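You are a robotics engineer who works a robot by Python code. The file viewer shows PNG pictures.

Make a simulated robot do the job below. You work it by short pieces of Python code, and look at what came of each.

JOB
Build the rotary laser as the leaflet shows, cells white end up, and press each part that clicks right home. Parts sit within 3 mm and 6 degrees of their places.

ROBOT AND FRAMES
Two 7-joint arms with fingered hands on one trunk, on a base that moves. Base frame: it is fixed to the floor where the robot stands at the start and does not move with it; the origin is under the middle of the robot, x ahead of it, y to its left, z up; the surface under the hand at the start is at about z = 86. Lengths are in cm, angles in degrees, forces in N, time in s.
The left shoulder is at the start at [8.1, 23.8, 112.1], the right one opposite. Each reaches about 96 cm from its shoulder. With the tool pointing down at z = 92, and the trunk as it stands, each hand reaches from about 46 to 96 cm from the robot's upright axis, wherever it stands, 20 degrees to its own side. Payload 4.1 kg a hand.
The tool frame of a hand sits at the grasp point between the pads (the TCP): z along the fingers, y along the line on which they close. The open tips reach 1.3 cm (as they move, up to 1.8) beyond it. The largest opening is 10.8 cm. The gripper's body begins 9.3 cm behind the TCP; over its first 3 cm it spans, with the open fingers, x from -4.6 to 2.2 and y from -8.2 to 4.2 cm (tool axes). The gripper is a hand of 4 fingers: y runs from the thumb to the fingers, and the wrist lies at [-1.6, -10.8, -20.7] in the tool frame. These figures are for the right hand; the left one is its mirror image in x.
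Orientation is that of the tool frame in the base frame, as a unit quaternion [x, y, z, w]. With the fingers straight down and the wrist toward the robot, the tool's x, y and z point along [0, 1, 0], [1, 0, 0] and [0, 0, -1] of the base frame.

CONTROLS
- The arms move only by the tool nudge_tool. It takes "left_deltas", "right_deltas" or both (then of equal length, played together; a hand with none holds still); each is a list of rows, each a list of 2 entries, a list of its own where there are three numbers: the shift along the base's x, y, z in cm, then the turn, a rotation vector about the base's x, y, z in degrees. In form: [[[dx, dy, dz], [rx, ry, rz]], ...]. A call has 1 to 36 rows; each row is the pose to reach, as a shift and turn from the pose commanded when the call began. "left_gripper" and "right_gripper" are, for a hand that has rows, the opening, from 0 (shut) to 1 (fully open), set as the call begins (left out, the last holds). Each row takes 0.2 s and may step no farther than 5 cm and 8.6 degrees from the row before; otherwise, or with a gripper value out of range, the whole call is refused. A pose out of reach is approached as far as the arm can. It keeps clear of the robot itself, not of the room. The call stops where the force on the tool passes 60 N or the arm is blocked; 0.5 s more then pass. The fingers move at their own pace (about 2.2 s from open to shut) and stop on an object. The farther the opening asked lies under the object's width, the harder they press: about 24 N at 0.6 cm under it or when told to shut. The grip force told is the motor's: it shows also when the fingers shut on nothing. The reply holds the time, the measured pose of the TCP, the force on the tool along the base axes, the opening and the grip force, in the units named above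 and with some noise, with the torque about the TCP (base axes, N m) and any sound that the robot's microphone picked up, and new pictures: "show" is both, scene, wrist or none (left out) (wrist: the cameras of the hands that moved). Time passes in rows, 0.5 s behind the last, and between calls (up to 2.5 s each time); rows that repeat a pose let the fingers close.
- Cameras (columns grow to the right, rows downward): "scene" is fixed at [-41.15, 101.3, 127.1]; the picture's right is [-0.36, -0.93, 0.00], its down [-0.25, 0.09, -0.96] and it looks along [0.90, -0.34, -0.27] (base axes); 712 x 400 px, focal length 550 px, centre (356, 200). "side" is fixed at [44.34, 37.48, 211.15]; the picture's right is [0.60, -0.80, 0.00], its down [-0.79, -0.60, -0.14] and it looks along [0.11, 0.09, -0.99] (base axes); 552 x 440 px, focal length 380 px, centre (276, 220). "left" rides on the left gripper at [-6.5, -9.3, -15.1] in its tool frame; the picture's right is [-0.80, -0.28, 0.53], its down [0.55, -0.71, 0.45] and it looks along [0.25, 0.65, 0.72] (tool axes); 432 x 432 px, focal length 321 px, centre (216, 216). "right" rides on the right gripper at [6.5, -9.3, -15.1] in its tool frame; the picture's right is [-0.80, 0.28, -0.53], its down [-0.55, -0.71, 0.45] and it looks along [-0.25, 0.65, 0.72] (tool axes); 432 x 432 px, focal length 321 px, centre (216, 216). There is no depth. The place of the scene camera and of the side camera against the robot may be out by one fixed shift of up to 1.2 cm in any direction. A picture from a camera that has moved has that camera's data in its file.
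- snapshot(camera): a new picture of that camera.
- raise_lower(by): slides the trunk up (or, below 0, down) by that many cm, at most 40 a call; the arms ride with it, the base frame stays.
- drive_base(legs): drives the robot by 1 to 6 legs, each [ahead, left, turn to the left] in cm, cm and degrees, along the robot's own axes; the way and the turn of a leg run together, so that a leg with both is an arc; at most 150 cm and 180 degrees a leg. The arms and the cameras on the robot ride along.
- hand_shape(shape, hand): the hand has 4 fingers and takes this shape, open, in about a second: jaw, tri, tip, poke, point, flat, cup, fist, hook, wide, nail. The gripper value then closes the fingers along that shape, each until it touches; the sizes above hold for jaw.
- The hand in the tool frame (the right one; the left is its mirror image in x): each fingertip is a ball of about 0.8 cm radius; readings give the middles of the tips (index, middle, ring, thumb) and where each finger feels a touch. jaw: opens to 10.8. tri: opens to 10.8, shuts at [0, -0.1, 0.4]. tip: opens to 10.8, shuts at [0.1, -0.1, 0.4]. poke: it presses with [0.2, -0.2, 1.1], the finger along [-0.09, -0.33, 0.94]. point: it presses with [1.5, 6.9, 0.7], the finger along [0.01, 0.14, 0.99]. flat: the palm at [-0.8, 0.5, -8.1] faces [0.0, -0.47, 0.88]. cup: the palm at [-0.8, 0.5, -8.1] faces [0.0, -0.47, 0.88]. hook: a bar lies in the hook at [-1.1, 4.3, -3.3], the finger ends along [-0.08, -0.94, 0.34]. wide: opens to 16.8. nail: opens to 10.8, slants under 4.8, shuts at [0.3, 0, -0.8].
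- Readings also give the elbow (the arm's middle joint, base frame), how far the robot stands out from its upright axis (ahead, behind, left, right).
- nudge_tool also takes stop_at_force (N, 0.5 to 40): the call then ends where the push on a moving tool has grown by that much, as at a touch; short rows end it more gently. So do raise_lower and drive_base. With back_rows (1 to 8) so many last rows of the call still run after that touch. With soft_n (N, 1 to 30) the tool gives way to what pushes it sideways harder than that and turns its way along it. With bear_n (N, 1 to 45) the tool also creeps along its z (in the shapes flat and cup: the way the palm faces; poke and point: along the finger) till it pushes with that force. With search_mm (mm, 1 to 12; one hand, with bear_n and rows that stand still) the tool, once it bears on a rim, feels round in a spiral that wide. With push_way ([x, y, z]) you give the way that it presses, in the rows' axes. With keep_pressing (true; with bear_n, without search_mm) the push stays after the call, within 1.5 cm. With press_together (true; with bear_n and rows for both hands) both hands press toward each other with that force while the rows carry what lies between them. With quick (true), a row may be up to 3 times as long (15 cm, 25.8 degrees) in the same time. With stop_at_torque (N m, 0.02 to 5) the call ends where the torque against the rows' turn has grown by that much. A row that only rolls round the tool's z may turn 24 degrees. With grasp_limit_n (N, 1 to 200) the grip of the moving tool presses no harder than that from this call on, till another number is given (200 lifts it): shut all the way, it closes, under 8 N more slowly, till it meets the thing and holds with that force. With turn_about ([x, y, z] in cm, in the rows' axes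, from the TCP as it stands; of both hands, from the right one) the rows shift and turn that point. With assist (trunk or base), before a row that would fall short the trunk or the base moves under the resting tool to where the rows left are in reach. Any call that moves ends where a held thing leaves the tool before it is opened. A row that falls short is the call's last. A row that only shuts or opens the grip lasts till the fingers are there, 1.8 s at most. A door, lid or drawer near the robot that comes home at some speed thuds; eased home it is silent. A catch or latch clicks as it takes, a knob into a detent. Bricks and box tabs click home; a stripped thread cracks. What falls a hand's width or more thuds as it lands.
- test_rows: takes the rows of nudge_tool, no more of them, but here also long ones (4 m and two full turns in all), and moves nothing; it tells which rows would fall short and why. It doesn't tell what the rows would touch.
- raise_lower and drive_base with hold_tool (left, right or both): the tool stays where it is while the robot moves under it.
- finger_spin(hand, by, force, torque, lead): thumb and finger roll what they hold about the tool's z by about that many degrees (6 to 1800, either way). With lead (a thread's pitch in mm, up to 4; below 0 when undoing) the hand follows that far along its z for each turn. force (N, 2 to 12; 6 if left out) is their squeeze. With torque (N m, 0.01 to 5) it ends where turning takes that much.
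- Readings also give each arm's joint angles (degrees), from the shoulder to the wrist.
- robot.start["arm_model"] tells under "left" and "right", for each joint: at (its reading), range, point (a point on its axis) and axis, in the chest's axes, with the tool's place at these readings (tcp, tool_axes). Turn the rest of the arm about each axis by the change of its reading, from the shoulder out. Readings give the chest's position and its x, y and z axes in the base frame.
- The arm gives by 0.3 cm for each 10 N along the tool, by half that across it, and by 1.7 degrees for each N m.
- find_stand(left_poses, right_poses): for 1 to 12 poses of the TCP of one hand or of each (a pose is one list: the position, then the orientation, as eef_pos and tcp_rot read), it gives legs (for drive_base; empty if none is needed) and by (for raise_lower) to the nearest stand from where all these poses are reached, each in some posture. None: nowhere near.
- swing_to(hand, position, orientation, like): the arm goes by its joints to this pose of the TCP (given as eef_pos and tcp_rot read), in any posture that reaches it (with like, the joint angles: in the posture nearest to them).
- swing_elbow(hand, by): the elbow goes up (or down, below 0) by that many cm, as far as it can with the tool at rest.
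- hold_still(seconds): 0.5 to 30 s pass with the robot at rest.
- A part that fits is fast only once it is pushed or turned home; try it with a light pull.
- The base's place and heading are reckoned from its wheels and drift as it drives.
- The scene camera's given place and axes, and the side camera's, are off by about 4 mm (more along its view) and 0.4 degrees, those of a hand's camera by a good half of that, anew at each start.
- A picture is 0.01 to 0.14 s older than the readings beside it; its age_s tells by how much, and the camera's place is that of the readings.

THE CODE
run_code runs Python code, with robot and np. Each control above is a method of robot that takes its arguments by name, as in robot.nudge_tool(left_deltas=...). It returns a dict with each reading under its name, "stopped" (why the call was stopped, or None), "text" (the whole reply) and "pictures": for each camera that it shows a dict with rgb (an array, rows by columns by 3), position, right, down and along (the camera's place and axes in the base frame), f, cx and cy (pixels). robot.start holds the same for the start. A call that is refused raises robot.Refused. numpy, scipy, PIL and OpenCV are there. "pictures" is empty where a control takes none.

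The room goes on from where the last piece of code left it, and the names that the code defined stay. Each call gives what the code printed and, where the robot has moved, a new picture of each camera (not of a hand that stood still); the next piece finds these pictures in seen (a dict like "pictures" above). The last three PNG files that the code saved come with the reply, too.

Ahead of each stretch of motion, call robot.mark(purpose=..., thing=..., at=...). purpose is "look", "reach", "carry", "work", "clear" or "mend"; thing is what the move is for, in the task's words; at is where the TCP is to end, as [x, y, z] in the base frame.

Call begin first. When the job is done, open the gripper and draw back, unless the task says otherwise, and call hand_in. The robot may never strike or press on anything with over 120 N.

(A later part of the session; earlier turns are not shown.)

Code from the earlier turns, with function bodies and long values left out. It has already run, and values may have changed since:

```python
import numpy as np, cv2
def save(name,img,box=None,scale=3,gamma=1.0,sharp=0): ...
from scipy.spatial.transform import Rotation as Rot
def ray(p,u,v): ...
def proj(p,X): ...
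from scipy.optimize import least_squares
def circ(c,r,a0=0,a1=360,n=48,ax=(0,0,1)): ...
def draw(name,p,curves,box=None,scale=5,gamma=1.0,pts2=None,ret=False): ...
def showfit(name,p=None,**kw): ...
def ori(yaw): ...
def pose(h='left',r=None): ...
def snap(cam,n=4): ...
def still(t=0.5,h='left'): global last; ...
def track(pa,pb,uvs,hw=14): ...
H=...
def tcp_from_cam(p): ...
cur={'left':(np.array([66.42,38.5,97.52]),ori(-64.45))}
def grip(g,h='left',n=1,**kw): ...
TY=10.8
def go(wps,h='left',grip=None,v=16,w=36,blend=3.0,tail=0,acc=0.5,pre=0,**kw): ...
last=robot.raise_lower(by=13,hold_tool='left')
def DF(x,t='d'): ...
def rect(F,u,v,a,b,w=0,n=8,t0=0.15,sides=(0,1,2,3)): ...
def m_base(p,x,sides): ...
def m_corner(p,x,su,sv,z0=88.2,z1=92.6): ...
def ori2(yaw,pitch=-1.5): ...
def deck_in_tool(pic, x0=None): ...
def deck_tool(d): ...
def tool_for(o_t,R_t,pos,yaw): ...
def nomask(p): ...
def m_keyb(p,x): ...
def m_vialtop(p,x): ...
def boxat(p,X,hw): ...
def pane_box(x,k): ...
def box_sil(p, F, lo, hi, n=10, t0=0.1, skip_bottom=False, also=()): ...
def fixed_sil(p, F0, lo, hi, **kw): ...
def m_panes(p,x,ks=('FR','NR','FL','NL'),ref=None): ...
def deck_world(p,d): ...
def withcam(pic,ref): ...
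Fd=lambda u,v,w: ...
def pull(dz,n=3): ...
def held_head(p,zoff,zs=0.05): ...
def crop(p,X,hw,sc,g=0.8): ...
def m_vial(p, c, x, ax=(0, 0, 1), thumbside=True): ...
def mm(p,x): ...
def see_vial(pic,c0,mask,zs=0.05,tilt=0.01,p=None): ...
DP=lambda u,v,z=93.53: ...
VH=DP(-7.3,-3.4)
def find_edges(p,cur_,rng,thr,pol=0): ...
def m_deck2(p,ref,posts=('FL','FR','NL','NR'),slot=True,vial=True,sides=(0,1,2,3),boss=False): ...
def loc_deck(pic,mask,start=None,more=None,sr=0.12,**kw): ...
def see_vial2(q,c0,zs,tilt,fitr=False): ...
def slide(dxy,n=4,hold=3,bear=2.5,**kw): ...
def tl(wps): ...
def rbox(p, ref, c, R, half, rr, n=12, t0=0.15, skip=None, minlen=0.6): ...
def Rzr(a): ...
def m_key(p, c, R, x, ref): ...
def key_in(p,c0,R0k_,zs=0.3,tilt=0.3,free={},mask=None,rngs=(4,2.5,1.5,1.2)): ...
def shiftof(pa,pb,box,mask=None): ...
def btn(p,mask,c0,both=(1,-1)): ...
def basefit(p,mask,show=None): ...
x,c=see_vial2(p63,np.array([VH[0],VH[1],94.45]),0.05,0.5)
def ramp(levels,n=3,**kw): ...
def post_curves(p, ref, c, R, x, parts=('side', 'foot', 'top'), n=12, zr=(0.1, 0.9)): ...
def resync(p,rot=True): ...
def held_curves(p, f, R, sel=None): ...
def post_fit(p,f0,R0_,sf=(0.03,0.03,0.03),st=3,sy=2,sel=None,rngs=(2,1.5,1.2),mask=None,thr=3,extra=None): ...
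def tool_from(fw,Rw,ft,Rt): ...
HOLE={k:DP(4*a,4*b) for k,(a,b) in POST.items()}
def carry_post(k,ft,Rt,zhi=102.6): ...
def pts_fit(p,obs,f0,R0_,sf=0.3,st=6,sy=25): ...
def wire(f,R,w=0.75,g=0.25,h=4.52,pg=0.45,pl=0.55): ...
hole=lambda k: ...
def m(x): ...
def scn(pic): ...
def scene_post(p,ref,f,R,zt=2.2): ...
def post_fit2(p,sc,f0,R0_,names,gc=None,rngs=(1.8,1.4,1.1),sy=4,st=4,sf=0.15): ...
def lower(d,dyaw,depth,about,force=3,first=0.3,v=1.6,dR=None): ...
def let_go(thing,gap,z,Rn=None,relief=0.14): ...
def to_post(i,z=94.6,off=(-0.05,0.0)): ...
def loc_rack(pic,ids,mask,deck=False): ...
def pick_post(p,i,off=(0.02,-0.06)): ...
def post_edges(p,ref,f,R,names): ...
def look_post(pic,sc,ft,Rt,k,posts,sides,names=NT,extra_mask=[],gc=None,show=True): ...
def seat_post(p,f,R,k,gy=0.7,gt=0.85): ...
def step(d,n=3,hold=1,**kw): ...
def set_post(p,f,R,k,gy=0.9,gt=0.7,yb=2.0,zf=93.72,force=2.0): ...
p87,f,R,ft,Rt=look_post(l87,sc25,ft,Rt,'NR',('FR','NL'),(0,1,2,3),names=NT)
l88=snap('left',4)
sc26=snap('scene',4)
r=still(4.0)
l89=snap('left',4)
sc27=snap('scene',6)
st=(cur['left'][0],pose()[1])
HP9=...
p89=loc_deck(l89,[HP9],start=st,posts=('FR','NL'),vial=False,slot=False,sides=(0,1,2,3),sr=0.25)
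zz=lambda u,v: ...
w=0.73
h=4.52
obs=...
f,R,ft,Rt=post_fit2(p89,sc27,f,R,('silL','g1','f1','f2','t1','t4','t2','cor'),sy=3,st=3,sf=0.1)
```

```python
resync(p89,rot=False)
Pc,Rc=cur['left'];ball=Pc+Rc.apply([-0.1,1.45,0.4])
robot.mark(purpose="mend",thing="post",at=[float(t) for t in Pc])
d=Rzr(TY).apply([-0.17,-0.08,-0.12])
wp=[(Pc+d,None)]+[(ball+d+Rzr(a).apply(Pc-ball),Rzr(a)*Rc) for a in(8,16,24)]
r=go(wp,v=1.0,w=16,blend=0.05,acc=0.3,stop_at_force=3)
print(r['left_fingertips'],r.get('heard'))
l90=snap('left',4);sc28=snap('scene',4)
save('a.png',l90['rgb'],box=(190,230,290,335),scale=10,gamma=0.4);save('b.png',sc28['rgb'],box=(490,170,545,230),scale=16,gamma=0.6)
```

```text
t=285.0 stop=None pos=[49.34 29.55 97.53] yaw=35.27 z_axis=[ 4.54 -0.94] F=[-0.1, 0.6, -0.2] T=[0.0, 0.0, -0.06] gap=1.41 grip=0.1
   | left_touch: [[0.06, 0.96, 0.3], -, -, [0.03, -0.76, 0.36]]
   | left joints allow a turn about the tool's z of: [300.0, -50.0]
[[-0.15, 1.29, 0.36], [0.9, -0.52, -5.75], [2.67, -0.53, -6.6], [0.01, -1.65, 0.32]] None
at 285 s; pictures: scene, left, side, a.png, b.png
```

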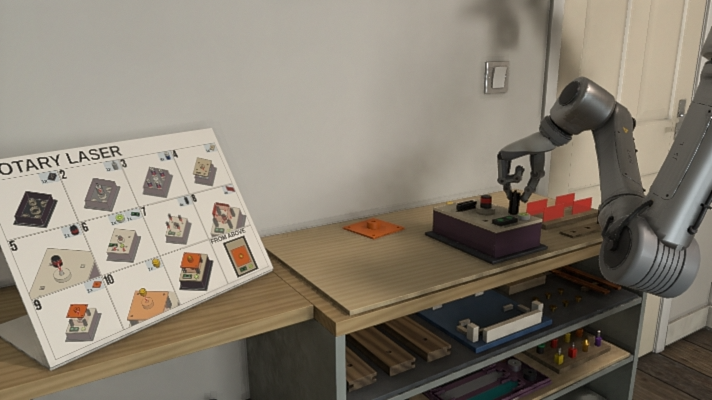

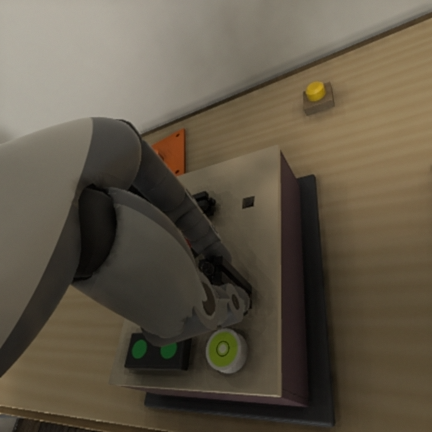

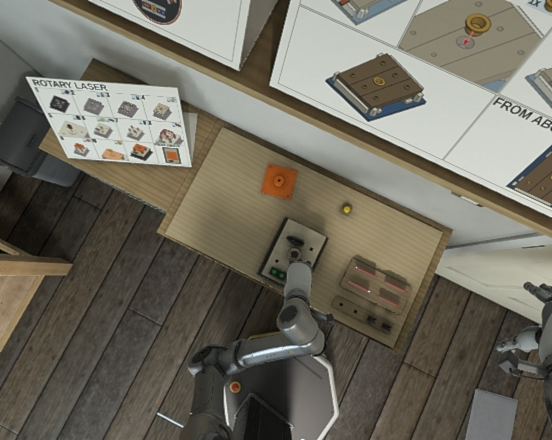

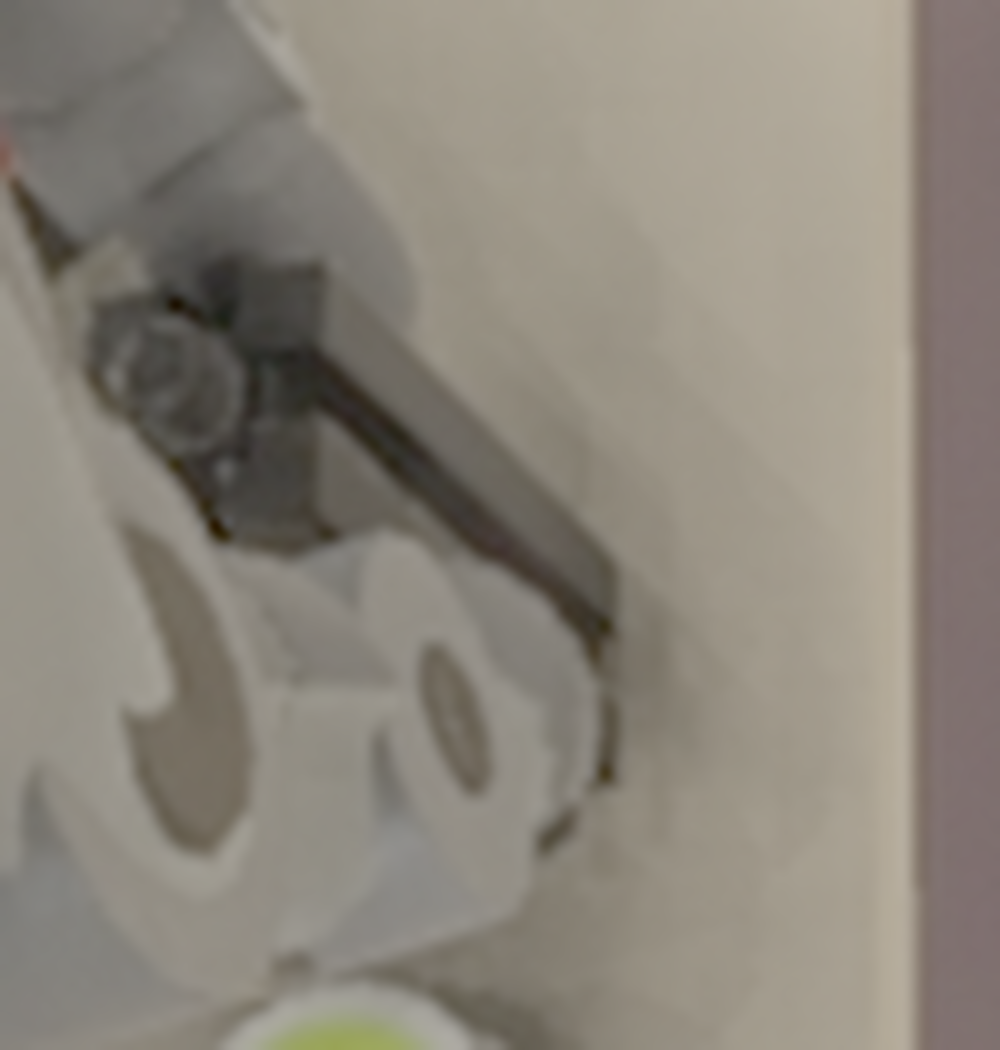

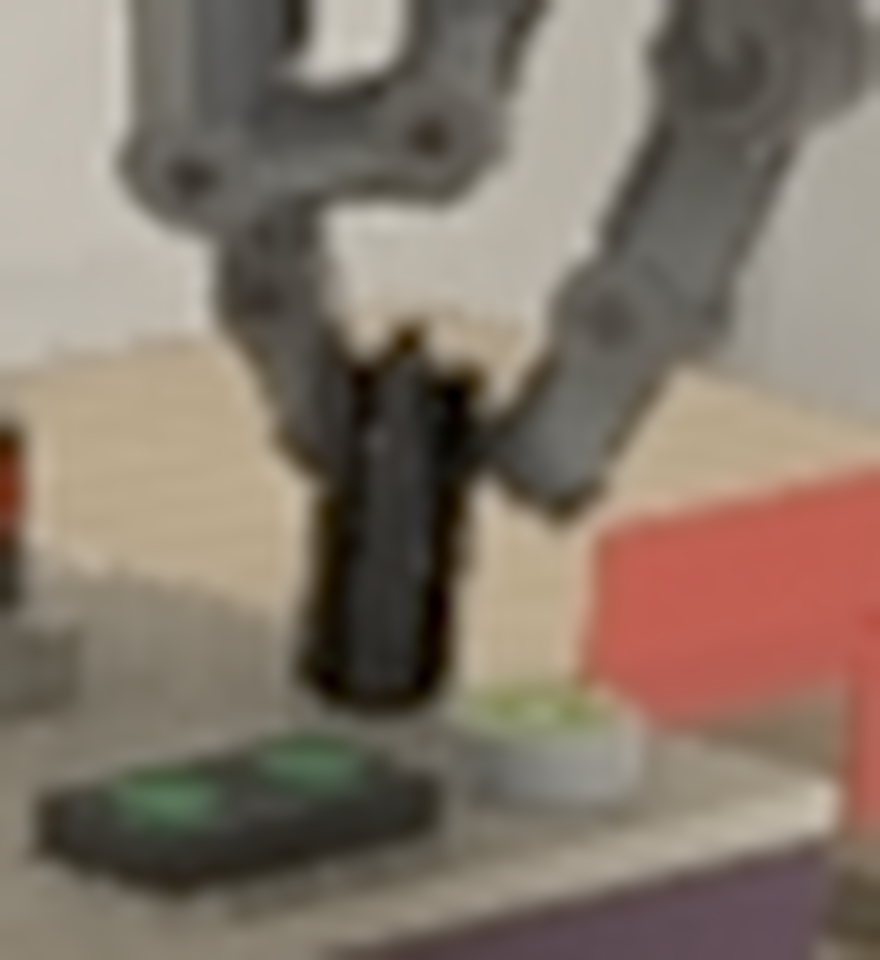

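```python
l90=snap('left',8)
st=(cur['left'][0],pose()[1])
HP10=[(0,140),(95,115),(135,122),(146,138),(190,185),(220,185),(220,225),(236,260),(256,285),(254,312),(244,322),(215,332),(150,350),(135,330),(70,292),(0,375)]
p90=loc_deck(l90,[HP10],start=st,posts=('FR',),vial=False,slot=False,sides=(0,1,2,3),sr=0.3,more=lambda p:[(p,circ([VH[0],VH[1],94.44],0.41,n=20),2)])
showfit('b.png',box=(100,120,340,432),scale=3.2,gamma=0.6)
zz=lambda u,v:np.array([u,v])/10+[190,230]
obs=[((-w,-w,0),zz(615,785)),((w,-w,h),zz(325,265)),((w,w,h),zz(92,305)),((w,-w,0),zz(618,572)),((-w,-w,h),zz(318,500)),((0,0,h+0.45),zz(150,368))]
f,R=pts_fit(p90,obs,HOLE['NR']+[0,0,0.2],Rzr(TY),sf=0.1)
f,R,ft,Rt=post_fit2(p90,sc28,f,R,('silL','g1','f3','t1','t4','t2','t6'),sy=3,st=3,sf=0.1)
draw('a.png',p90,wire(f,R)+[hole('NR')],box=(190,230,290,335),scale=10,gamma=0.4)
Pp,Rp=tcp_from_cam(p90)
for nm,b in(('index',(-0.1,1.5,0.4)),('thumb',(0.0,-1.5,0.32))): print(nm,R.inv().apply(Pp+Rp.apply(b)-f))
```

```text
Kx=-0.178(0.031) Ky=-0.119(0.037) Kz=-0.045(0.037) Ka=0.078(0.118) Kb=-0.224(0.076) Kc=-0.369(0.046)
n 125 med|r| 0.08
vision TCP [49.24 29.63 97.53] yaw=34.91 zax=[ 4.76 -0.89]  | cur [49.3  29.77 97.54] yaw=35.27 zax=[ 4.54 -0.94]
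b.png box (100, 120, 340, 432) scale 3.2
[ 0.3  0.1 -0.4 -0.2  0.2  0.2 -0.4 -0.1 -0.8  0.3  1.  -0.2]
x=49.291(0.018) y=30.325(0.021) z=93.723(0.041) ra=-0.186(0.282) rb=-0.674(0.296) rc=0.064(0.620) so=-0.003(0.019)
n 81 med|r| 0.13
foot in tool [0.77 0.21 3.79] top in tool [ 0.26  0.39 -0.7 ] up in tool [-6.47  2.24] a in tool x -19.29
world foot [49.29 30.33 93.72] peg end [49.28 30.36 93.17] up (x,y) [ 0.79 -3.14] yaw 14.99
a.png box (190, 230, 290, 335) scale 10
index [ 1.25 -0.06  3.51]
thumb [-1.61 -0.98  3.46]
at 285 s; pictures: b.png, a.png
```

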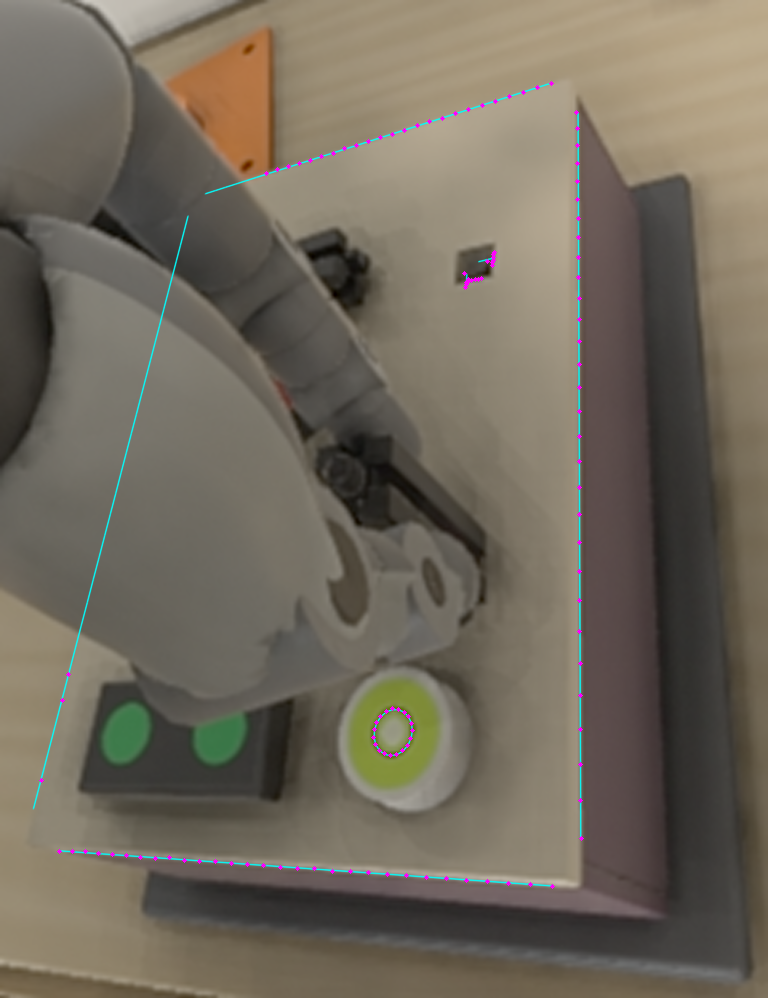

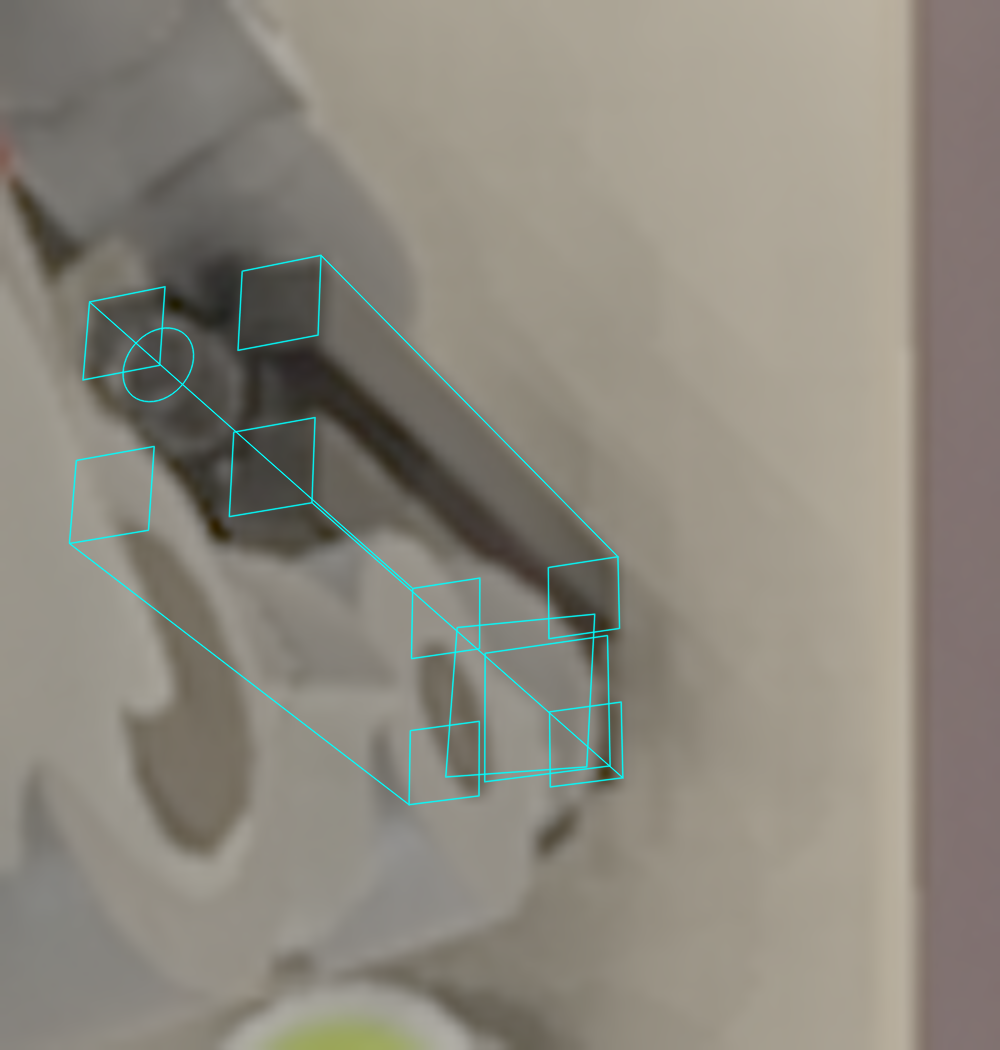

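```python
resync(p90,rot=False)
r=step((0.0,0.15,0),n=2,hold=1,grip=2.1)
print(r['left_fingertips'])
l91=snap('left',6);sc29=snap('scene',4)
save('a.png',l91['rgb'],box=(190,230,290,335),scale=10,gamma=0.4);save('b.png',sc29['rgb'],box=(490,170,545,230),scale=16,gamma=0.6)
```

```text
t=285.9 stop=None pos=[49.46 29.8  97.54] yaw=35.27 z_axis=[ 4.54 -0.94] F=[-0.6, -0.1, -0.4] T=[0.0, 0.03, 0.03] gap=2.21 grip=0.0
   | left joints allow a turn about the tool's z of: [300.0, -50.0]
   heard None
[[0.04, 1.86, 0.36], [0.94, -0.48, -5.07], [2.73, -0.74, -5.94], [0.07, -1.93, 0.36]]
at 286 s; pictures: scene, left, side, a.png, b.png
```

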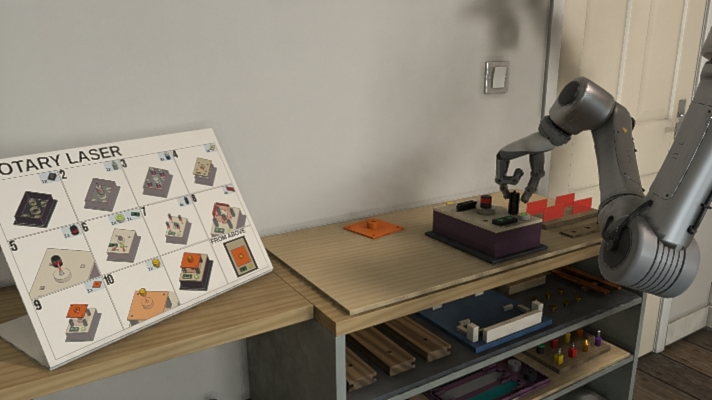

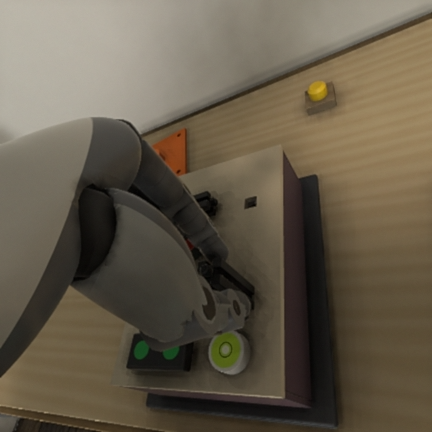

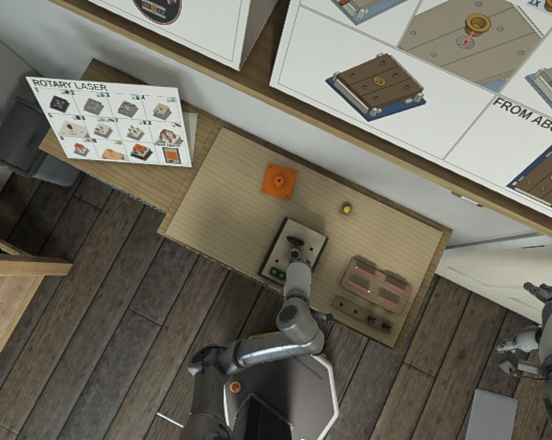

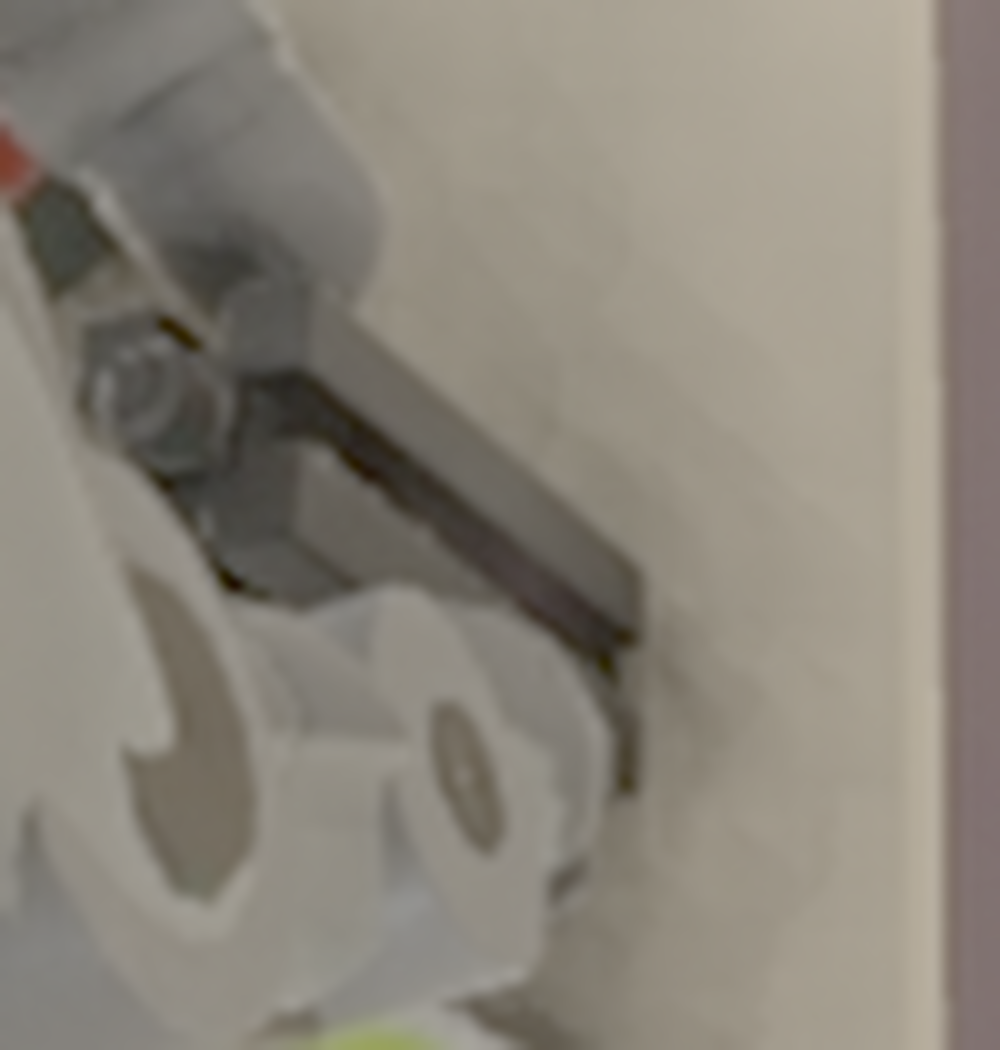

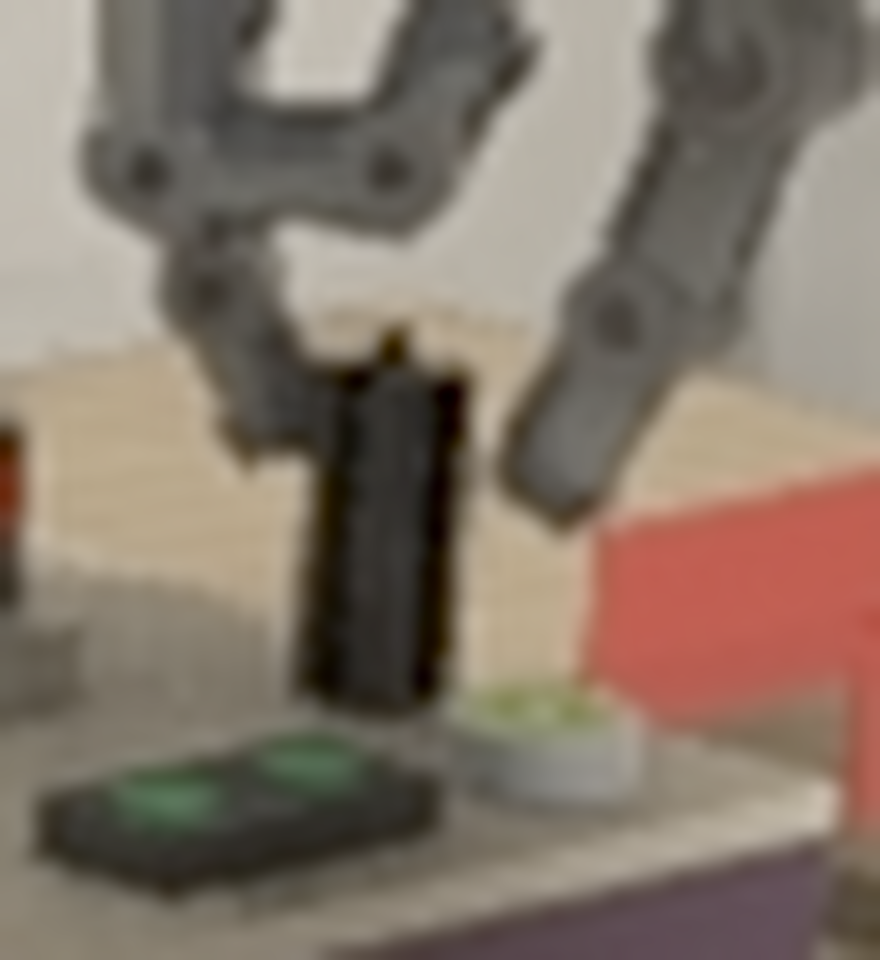

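```python
def press_pin(k,yaw=TY,zc=99.8):
    Pc,Rc=cur['left'];Rn=ori(yaw);fy=np.mean([last['left_fingertips'][0][1]]) +0.05
    T=HOLE[k]-Rn.apply([0.0,fy,0]);T[2]=zc+0.25
    robot.mark(purpose="work",thing="post",at=[float(T[0]),float(T[1]),zc-0.15])
    r=go([((Pc[0],Pc[1],100.5),None),((T[0],T[1],100.8),Rn),(T,None)],v=6,w=30,blend=0.5,acc=0.35)
    return r
r=press_pin('NR',yaw=TY+10)
l92=snap('left',4);sc30=snap('scene',4)
save('a.png',l92['rgb'],box=(180,210,290,345),scale=8,gamma=0.4);save('b.png',sc30['rgb'],box=(490,160,545,220),scale=16,gamma=0.6)
st=(cur['left'][0],pose()[1])
p92=loc_deck(l92,[HP10,[(190,230),(275,230),(275,320),(190,320)]],start=st,posts=('FR',),vial=False,slot=False,sides=(0,1,2,3),sr=0.3,more=lambda p:[(p,circ([VH[0],VH[1],94.44],0.41,n=20),2)])
Pp,Rp=tcp_from_cam(p92);print('pin in tool',Rp.inv().apply(HOLE['NR']+[0,0,5.1]-Pp),last['left_fingertips'][0])
```

```text
t=287.8 stop=None pos=[47.69 29.75 99.97] yaw=20.87 z_axis=[-0.25  0.04] F=[-1.3, 0.2, -0.1] T=[0.03, 0.0, 0.03] gap=2.21 grip=0.0
   | left joints allow a turn about the tool's z of: [280.0, -50.0]
Kx=0.011(0.035) Ky=0.057(0.052) Kz=0.012(0.045) Ka=0.014(0.138) Kb=-0.092(0.087) Kc=-0.125(0.047)
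n 121 med|r| 0.07
vision TCP [ 47.52  29.73 100.07] yaw=20.75 zax=[-0.16  0.05]  | cur [ 47.46  29.69 100.05] yaw=20.87 zax=[-0.25  0.04]
pin in tool [-0.02  1.85  1.44] [0.04, 1.86, 0.36]
at 288 s; pictures: scene, left, side, a.png, b.png
```

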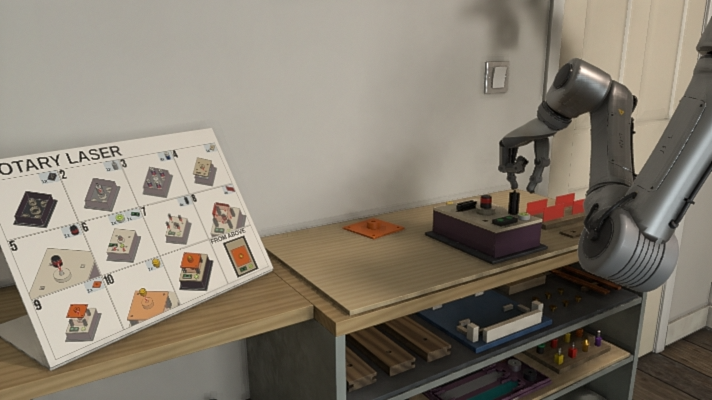

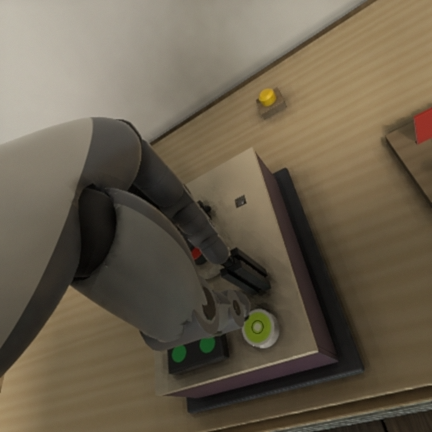

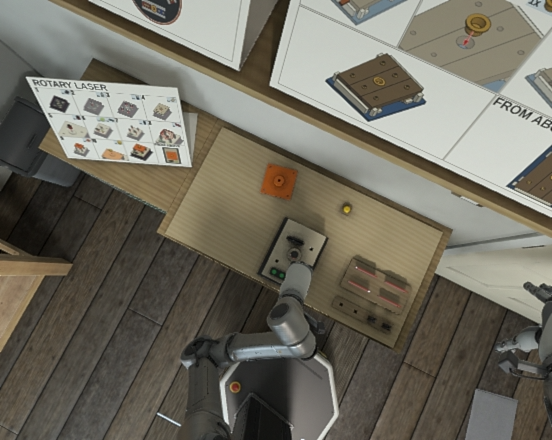

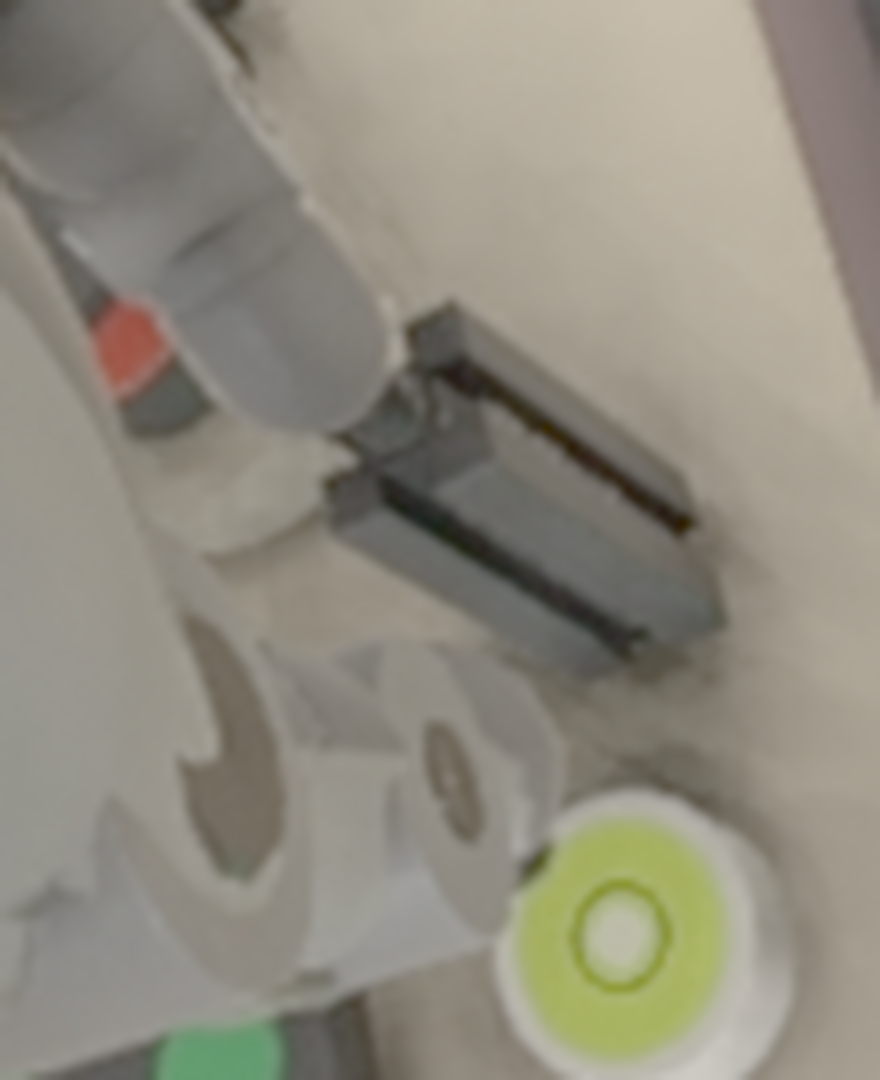

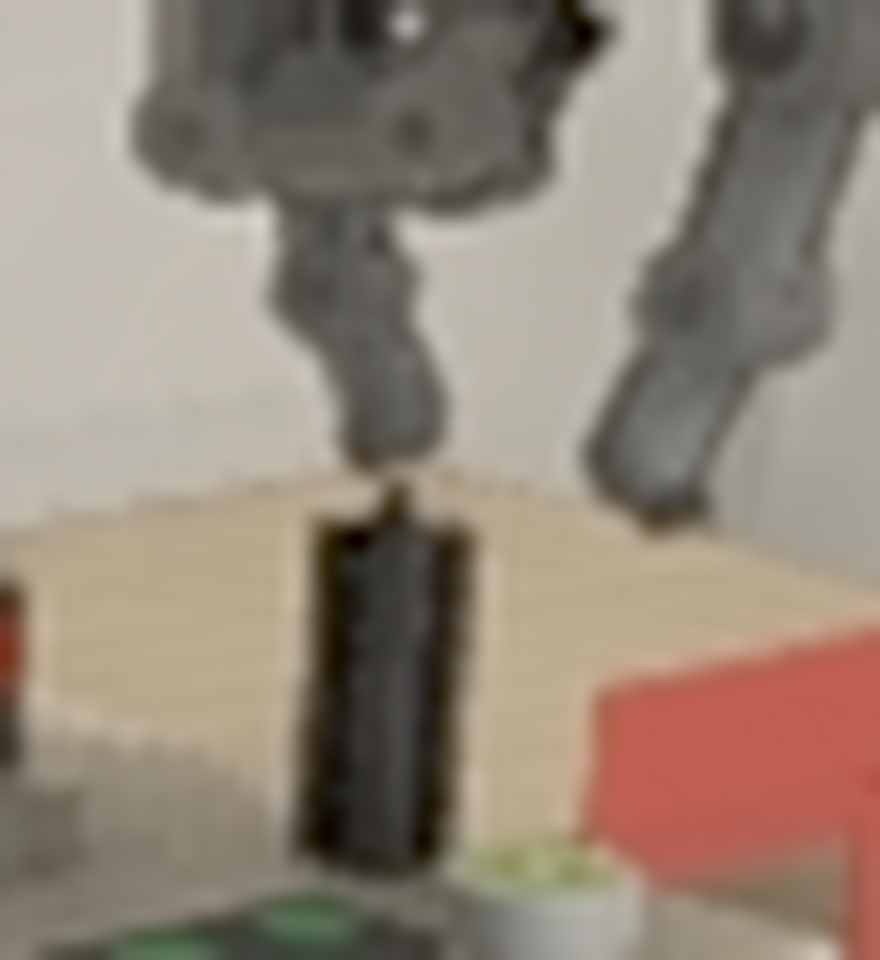

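```python
resync(p92,rot=False)
def press(depth,force=3.5,v=0.8):
    z0=pose()[0][2];Pc,Rc=cur['left']
    r=go([(Pc-[0,0,depth],None)],v=v,acc=0.2,stop_at_force=force)
    dz=z0-pose()[0][2];print('went down',round(dz,2),'heard',r.get('heard'))
    if r['stopped']: cur['left']=(Pc-[0,0,dz],Rc)
    return r
r=press(1.0)
if not r.get('heard'): r=ramp((4,5.5,7))
```

```text
t=289.4 stop=stopped in row 5 (left hand): the force on the tool changed by as much as was asked; the commanded pose now lies on the row's line, as far along as the tool got pos=[47.7  29.84 99.76] yaw=21.03 z_axis=[-0.22 -0.12] F=[0.9, -0.2, 1.4] T=[0.0, -0.01, -0.01] gap=2.19 grip=0.0
   | left_touch: [[-0.06, 1.96, 1.14], -, -, -]
   | left joints allow a turn about the tool's z of: [280.0, -50.0]
   | heard: snap
   | stopped in row 5 (left hand): the force on the tool changed by as much as was asked; the commanded pose now lies on the row's line, as far along as the tool got
went down 0.21 heard snap
at 289 s; pictures: scene, side
```

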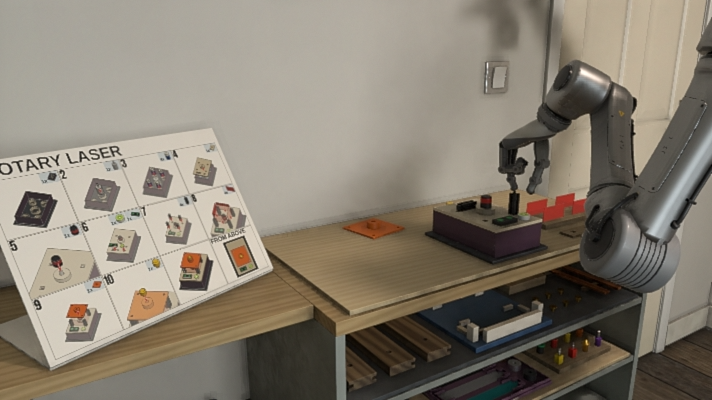

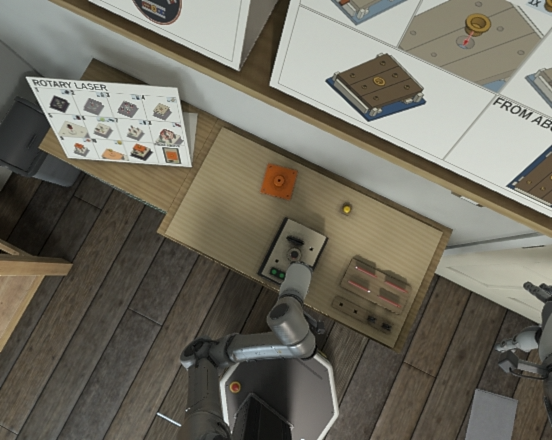

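```python
Pp,Rp=tcp_from_cam(p92);s30=scn(sc30)
def tool_ray(p,uv):
    o,d=ray(p,*uv);return Rp.inv().apply(o-Pp),Rp.inv().apply(d)
def pair(uvw,uvs,xc):
    o1,d1=tool_ray(p92,uvw);o2,d2=tool_ray(s30,uvs)
    def fn(v):
        a=np.array([xc-v[2],v[0],v[1]]);b=np.array([xc+v[2],v[0],v[1]])
        return np.r_[np.cross(a-o1,d1/np.linalg.norm(d1)),np.cross(b-o2,d2/np.linalg.norm(d2))*0.5]
    so=least_squares(fn,[-2,-2,0.8]);return so.x,np.abs(so.fun).max()
print('IP',pair((180+455/8,210+782/8),(490+680/16,160+300/16),0.1))
print('MCP',pair((180+225/8,210+745/8),(490+765/16,160+20/16),0.2))
save('a.png',sc30['rgb'],box=(490,125,565,200),scale=14,gamma=0.6)
# outline of the thumb in the scene view on the plane x=0.1
for nm,uv in(('IP back',(490+832/16,160+310/16)),('IP front',(490+638/16,160+300/16)),('nail',(490+660/16,160+530/16)),('DIP back',(490+272/16,160+290/16)),('idx nail',(490+365/16,160+470/16))):
    o,d=tool_ray(s30,uv);print(nm,o+d*(0.1-o[0])/d[0])
```

```text
IP (array([-3.01, -2.08,  1.19]), np.float64(0.12421943030806659))
MCP (array([-4.22, -5.92,  1.91]), np.float64(0.08223082468980536))
IP back [ 0.1  -4.1  -2.03]
IP front [ 0.1  -1.45 -1.72]
nail [ 0.1  -2.    1.17]
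DIP back [ 0.1   3.83 -0.97]
idx nail [0.1  2.28 1.17]
at 289 s; pictures: a.png
```

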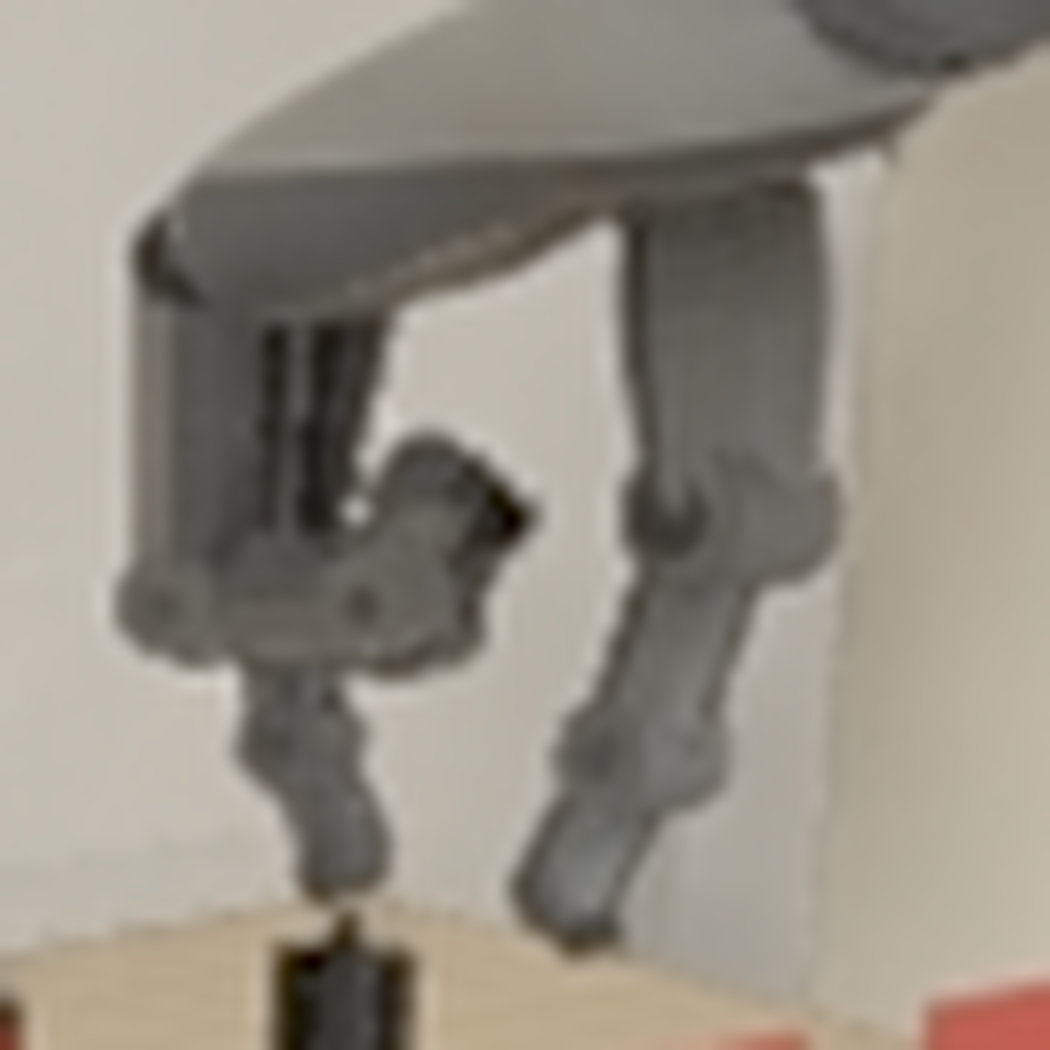

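```python
def sph(c,r,n=300):
    v=np.random.RandomState(0).randn(n,3);v/=np.linalg.norm(v,axis=1)[:,None];return np.array(c)+r*v
def caps(a,b,r): return np.vstack([sph(np.array(a)*(1-t)+np.array(b)*t,r,120) for t in np.linspace(0,1,6)])
def cylx(c,r,hw): return np.array([[c[0]+s,c[1]+r*np.cos(a),c[2]+r*np.sin(a)] for s in np.linspace(-hw,hw,5) for a in np.linspace(0,6.28,24)])
def thumb_pts(gap):
    d=(2.2-gap)/2
    b=(0.07,-1.92+d,0.32);ip=(0.12,-3.0+0.75*d,-2.05);mc=(0.2,-4.2+0.4*d,-5.9)
    nail=np.array([[0.07+s,-2.3+d+e,1.3-0.3*abs(e)] for s in(-0.45,0,0.45) for e in(-0.25,0,0.1)])
    return dict(ball=sph(b,0.8),dist=caps(b,ip,0.82),ip=cylx(ip,1.0,0.98),prox=caps(ip,mc,0.88),nail=nail)
def cyl_d(P,r,z0,z1):
    rr=np.hypot(P[:,0]-H['hx'],P[:,1]-H['hy'])-r;dz=np.maximum(P[:,2]-z1,z0-P[:,2])
    return np.where((rr<0)&(dz<0),np.maximum(rr,dz),np.hypot(np.maximum(rr,0),np.maximum(dz,0))).min()
Ff=DP(3.99,3.73,94.28);Ft=DP(4.28,-0.82,94.28);dpost=(Ft-Ff)/np.linalg.norm(Ft-Ff);pyaw=np.degrees(np.arctan2(dpost[1],dpost[0]))+90;print(pyaw)
def pick_pose(s,alpha,gap,zb=94.52,dy=0.0):
    # alpha>0: wrist leans toward the foot side
    R=Rot.from_rotvec(-np.radians(alpha)*Rzr(pyaw).apply([1,0,0]))*ori(pyaw)
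    c=Ff+dpost*s;c[2]=zb
    return c-R.apply([0.03,dy,0.35]),R
for s_ in(1.8,2.1,2.4):
    for al in(10,20,30):
        P_,R_=pick_pose(s_,al,1.9)
        o={k:P_+R_.apply(v) for k,v in thumb_pts(1.9).items()}
        print(s_,al,'head',{k:round(cyl_d(v,1.14,94.8,97.15),2) for k,v in o.items() if k in('dist','ip','prox')},'boss',{k:round(cyl_d(v,2.0,93,94.75),2) for k,v in o.items() if k in('ball','dist','nail')},'low',round(o['nail'][:,2].min()-93.53,2),R_.apply([0,0,-1]))
```

```text
14.443277137655969
1.8 10 head {'dist': np.float64(0.6), 'ip': np.float64(0.07), 'prox': np.float64(0.54)} boss {'ball': np.float64(0.2), 'dist': np.float64(0.1), 'nail': np.float64(0.13)} low -0.03 [-0.04  0.17  0.98]
1.8 20 head {'dist': np.float64(0.9), 'ip': np.float64(0.4), 'prox': np.float64(0.92)} boss {'ball': np.float64(0.2), 'dist': np.float64(0.14), 'nail': np.float64(0.07)} low -0.07 [-0.09  0.33  0.94]
1.8 30 head {'dist': np.float64(1.01), 'ip': np.float64(0.71), 'prox': np.float64(1.27)} boss {'ball': np.float64(0.2), 'dist': np.float64(0.18), 'nail': np.float64(0.02)} low -0.08 [-0.12  0.48  0.87]
2.1 10 head {'dist': np.float64(0.35), 'ip': np.float64(-0.2), 'prox': np.float64(0.29)} boss {'ball': np.float64(0.04), 'dist': np.float64(-0.05), 'nail': np.float64(-0.01)} low -0.03 [-0.04  0.17  0.98]
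2.1 20 head {'dist': np.float64(0.66), 'ip': np.float64(0.13), 'prox': np.float64(0.65)} boss {'ball': np.float64(0.03), 'dist': np.float64(-0.02), 'nail': np.float64(-0.06)} low -0.07 [-0.09  0.33  0.94]
2.1 30 head {'dist': np.float64(0.81), 'ip': np.float64(0.44), 'prox': np.float64(0.99)} boss {'ball': np.float64(0.03), 'dist': np.float64(0.0), 'nail': np.float64(-0.09)} low -0.08 [-0.12  0.48  0.87]
2.4 10 head {'dist': np.float64(0.12), 'ip': np.float64(-0.46), 'prox': np.float64(0.06)} boss {'ball': np.float64(-0.1), 'dist': np.float64(-0.12), 'nail': np.float64(-0.11)} low -0.03 [-0.04  0.17  0.98]
2.4 20 head {'dist': np.float64(0.42), 'ip': np.float64(-0.13), 'prox': np.float64(0.38)} boss {'ball': np.float64(-0.11), 'dist': np.float64(-0.13), 'nail': np.float64(-0.14)} low -0.07 [-0.09  0.33  0.94]
2.4 30 head {'dist': np.float64(0.61), 'ip': np.float64(0.17), 'prox': np.float64(0.71)} boss {'ball': np.float64(-0.11), 'dist': np.float64(-0.13), 'nail': np.float64(-0.16)} low -0.08 [-0.12  0.48  0.87]
at 289 s; pictures: none, as the robot has not moved
```

```python
import inspect
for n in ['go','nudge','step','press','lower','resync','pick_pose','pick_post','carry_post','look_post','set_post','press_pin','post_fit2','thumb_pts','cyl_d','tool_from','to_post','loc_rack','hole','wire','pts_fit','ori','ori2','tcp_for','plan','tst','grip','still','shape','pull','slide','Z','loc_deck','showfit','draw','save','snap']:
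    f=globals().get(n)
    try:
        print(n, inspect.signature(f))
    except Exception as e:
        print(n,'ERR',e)
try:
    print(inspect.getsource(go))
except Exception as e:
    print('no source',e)
print(cur)
```

```text
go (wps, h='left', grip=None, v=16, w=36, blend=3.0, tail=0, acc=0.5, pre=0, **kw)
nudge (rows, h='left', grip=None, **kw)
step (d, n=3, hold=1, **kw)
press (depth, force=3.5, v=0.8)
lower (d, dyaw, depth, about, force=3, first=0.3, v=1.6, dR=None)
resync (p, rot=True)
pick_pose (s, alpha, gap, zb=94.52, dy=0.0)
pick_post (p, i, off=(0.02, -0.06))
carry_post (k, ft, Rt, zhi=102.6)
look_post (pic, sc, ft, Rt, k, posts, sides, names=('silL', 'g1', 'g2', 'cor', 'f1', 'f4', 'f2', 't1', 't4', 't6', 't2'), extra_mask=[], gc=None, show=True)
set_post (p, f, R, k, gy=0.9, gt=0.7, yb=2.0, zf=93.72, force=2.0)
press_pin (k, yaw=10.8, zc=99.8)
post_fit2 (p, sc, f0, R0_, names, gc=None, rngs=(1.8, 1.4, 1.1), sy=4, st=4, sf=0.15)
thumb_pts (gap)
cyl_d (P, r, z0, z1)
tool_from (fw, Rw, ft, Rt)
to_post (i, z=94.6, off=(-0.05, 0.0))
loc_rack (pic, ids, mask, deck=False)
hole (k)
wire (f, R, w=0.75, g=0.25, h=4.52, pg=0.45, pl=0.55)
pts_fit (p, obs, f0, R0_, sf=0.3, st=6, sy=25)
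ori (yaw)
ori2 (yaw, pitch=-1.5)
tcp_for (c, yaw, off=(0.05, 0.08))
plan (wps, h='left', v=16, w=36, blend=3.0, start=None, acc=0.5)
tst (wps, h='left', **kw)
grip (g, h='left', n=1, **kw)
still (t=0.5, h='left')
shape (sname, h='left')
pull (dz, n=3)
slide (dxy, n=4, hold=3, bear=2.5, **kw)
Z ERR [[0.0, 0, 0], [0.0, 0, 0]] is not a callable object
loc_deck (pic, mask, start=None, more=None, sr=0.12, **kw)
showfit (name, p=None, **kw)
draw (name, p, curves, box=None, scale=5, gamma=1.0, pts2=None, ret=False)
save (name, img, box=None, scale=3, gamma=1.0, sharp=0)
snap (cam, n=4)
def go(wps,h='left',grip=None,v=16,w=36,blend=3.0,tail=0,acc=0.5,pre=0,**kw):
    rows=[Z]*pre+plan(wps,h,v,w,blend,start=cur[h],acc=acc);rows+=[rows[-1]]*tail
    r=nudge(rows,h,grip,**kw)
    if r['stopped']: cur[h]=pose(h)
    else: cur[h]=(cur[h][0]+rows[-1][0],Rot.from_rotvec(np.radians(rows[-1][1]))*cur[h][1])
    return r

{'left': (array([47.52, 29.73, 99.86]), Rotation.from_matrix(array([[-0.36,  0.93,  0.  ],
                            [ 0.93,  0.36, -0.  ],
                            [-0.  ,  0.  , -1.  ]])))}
at 289 s; pictures: none, as the robot has not moved
```

```python
pl=snap('left'); sd=snap('side'); sc=snap('scene')
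save('a_left',pl['rgb'],scale=2)
c=proj(sd,np.array([[52.4,35,94]]))[0]; print(c)
save('a_side',sd['rgb'],scale=2)
save('a_scene',sc['rgb'],scale=2)
```

```text
Traceback (most recent call last):
  File "code184", line 2, in <module>
    save('a_left',pl['rgb'],scale=2)
    ~~~~^^^^^^^^^^^^^^^^^^^^^^^^^^^^
  File "code2", line 26, in save
    Image.fromarray(np.clip(im,0,255).astype(np.uint8)).save(name)
    ~~~~~~~~~~~~~~~~~~~~~~~~~~~~~~~~~~~~~~~~~~~~~~~~~~~~~~~~^^^^^^
ValueError: unknown file extension:
at 289 s; pictures: none, as the robot has not moved
```

```python
save('a_left.png',pl['rgb'],scale=2)
save('a_side.png',sd['rgb'],scale=2)
save('a_scene.png',sc['rgb'],scale=2)
```

```text
at 289 s; pictures: a_left.png, a_side.png, a_scene.png
```

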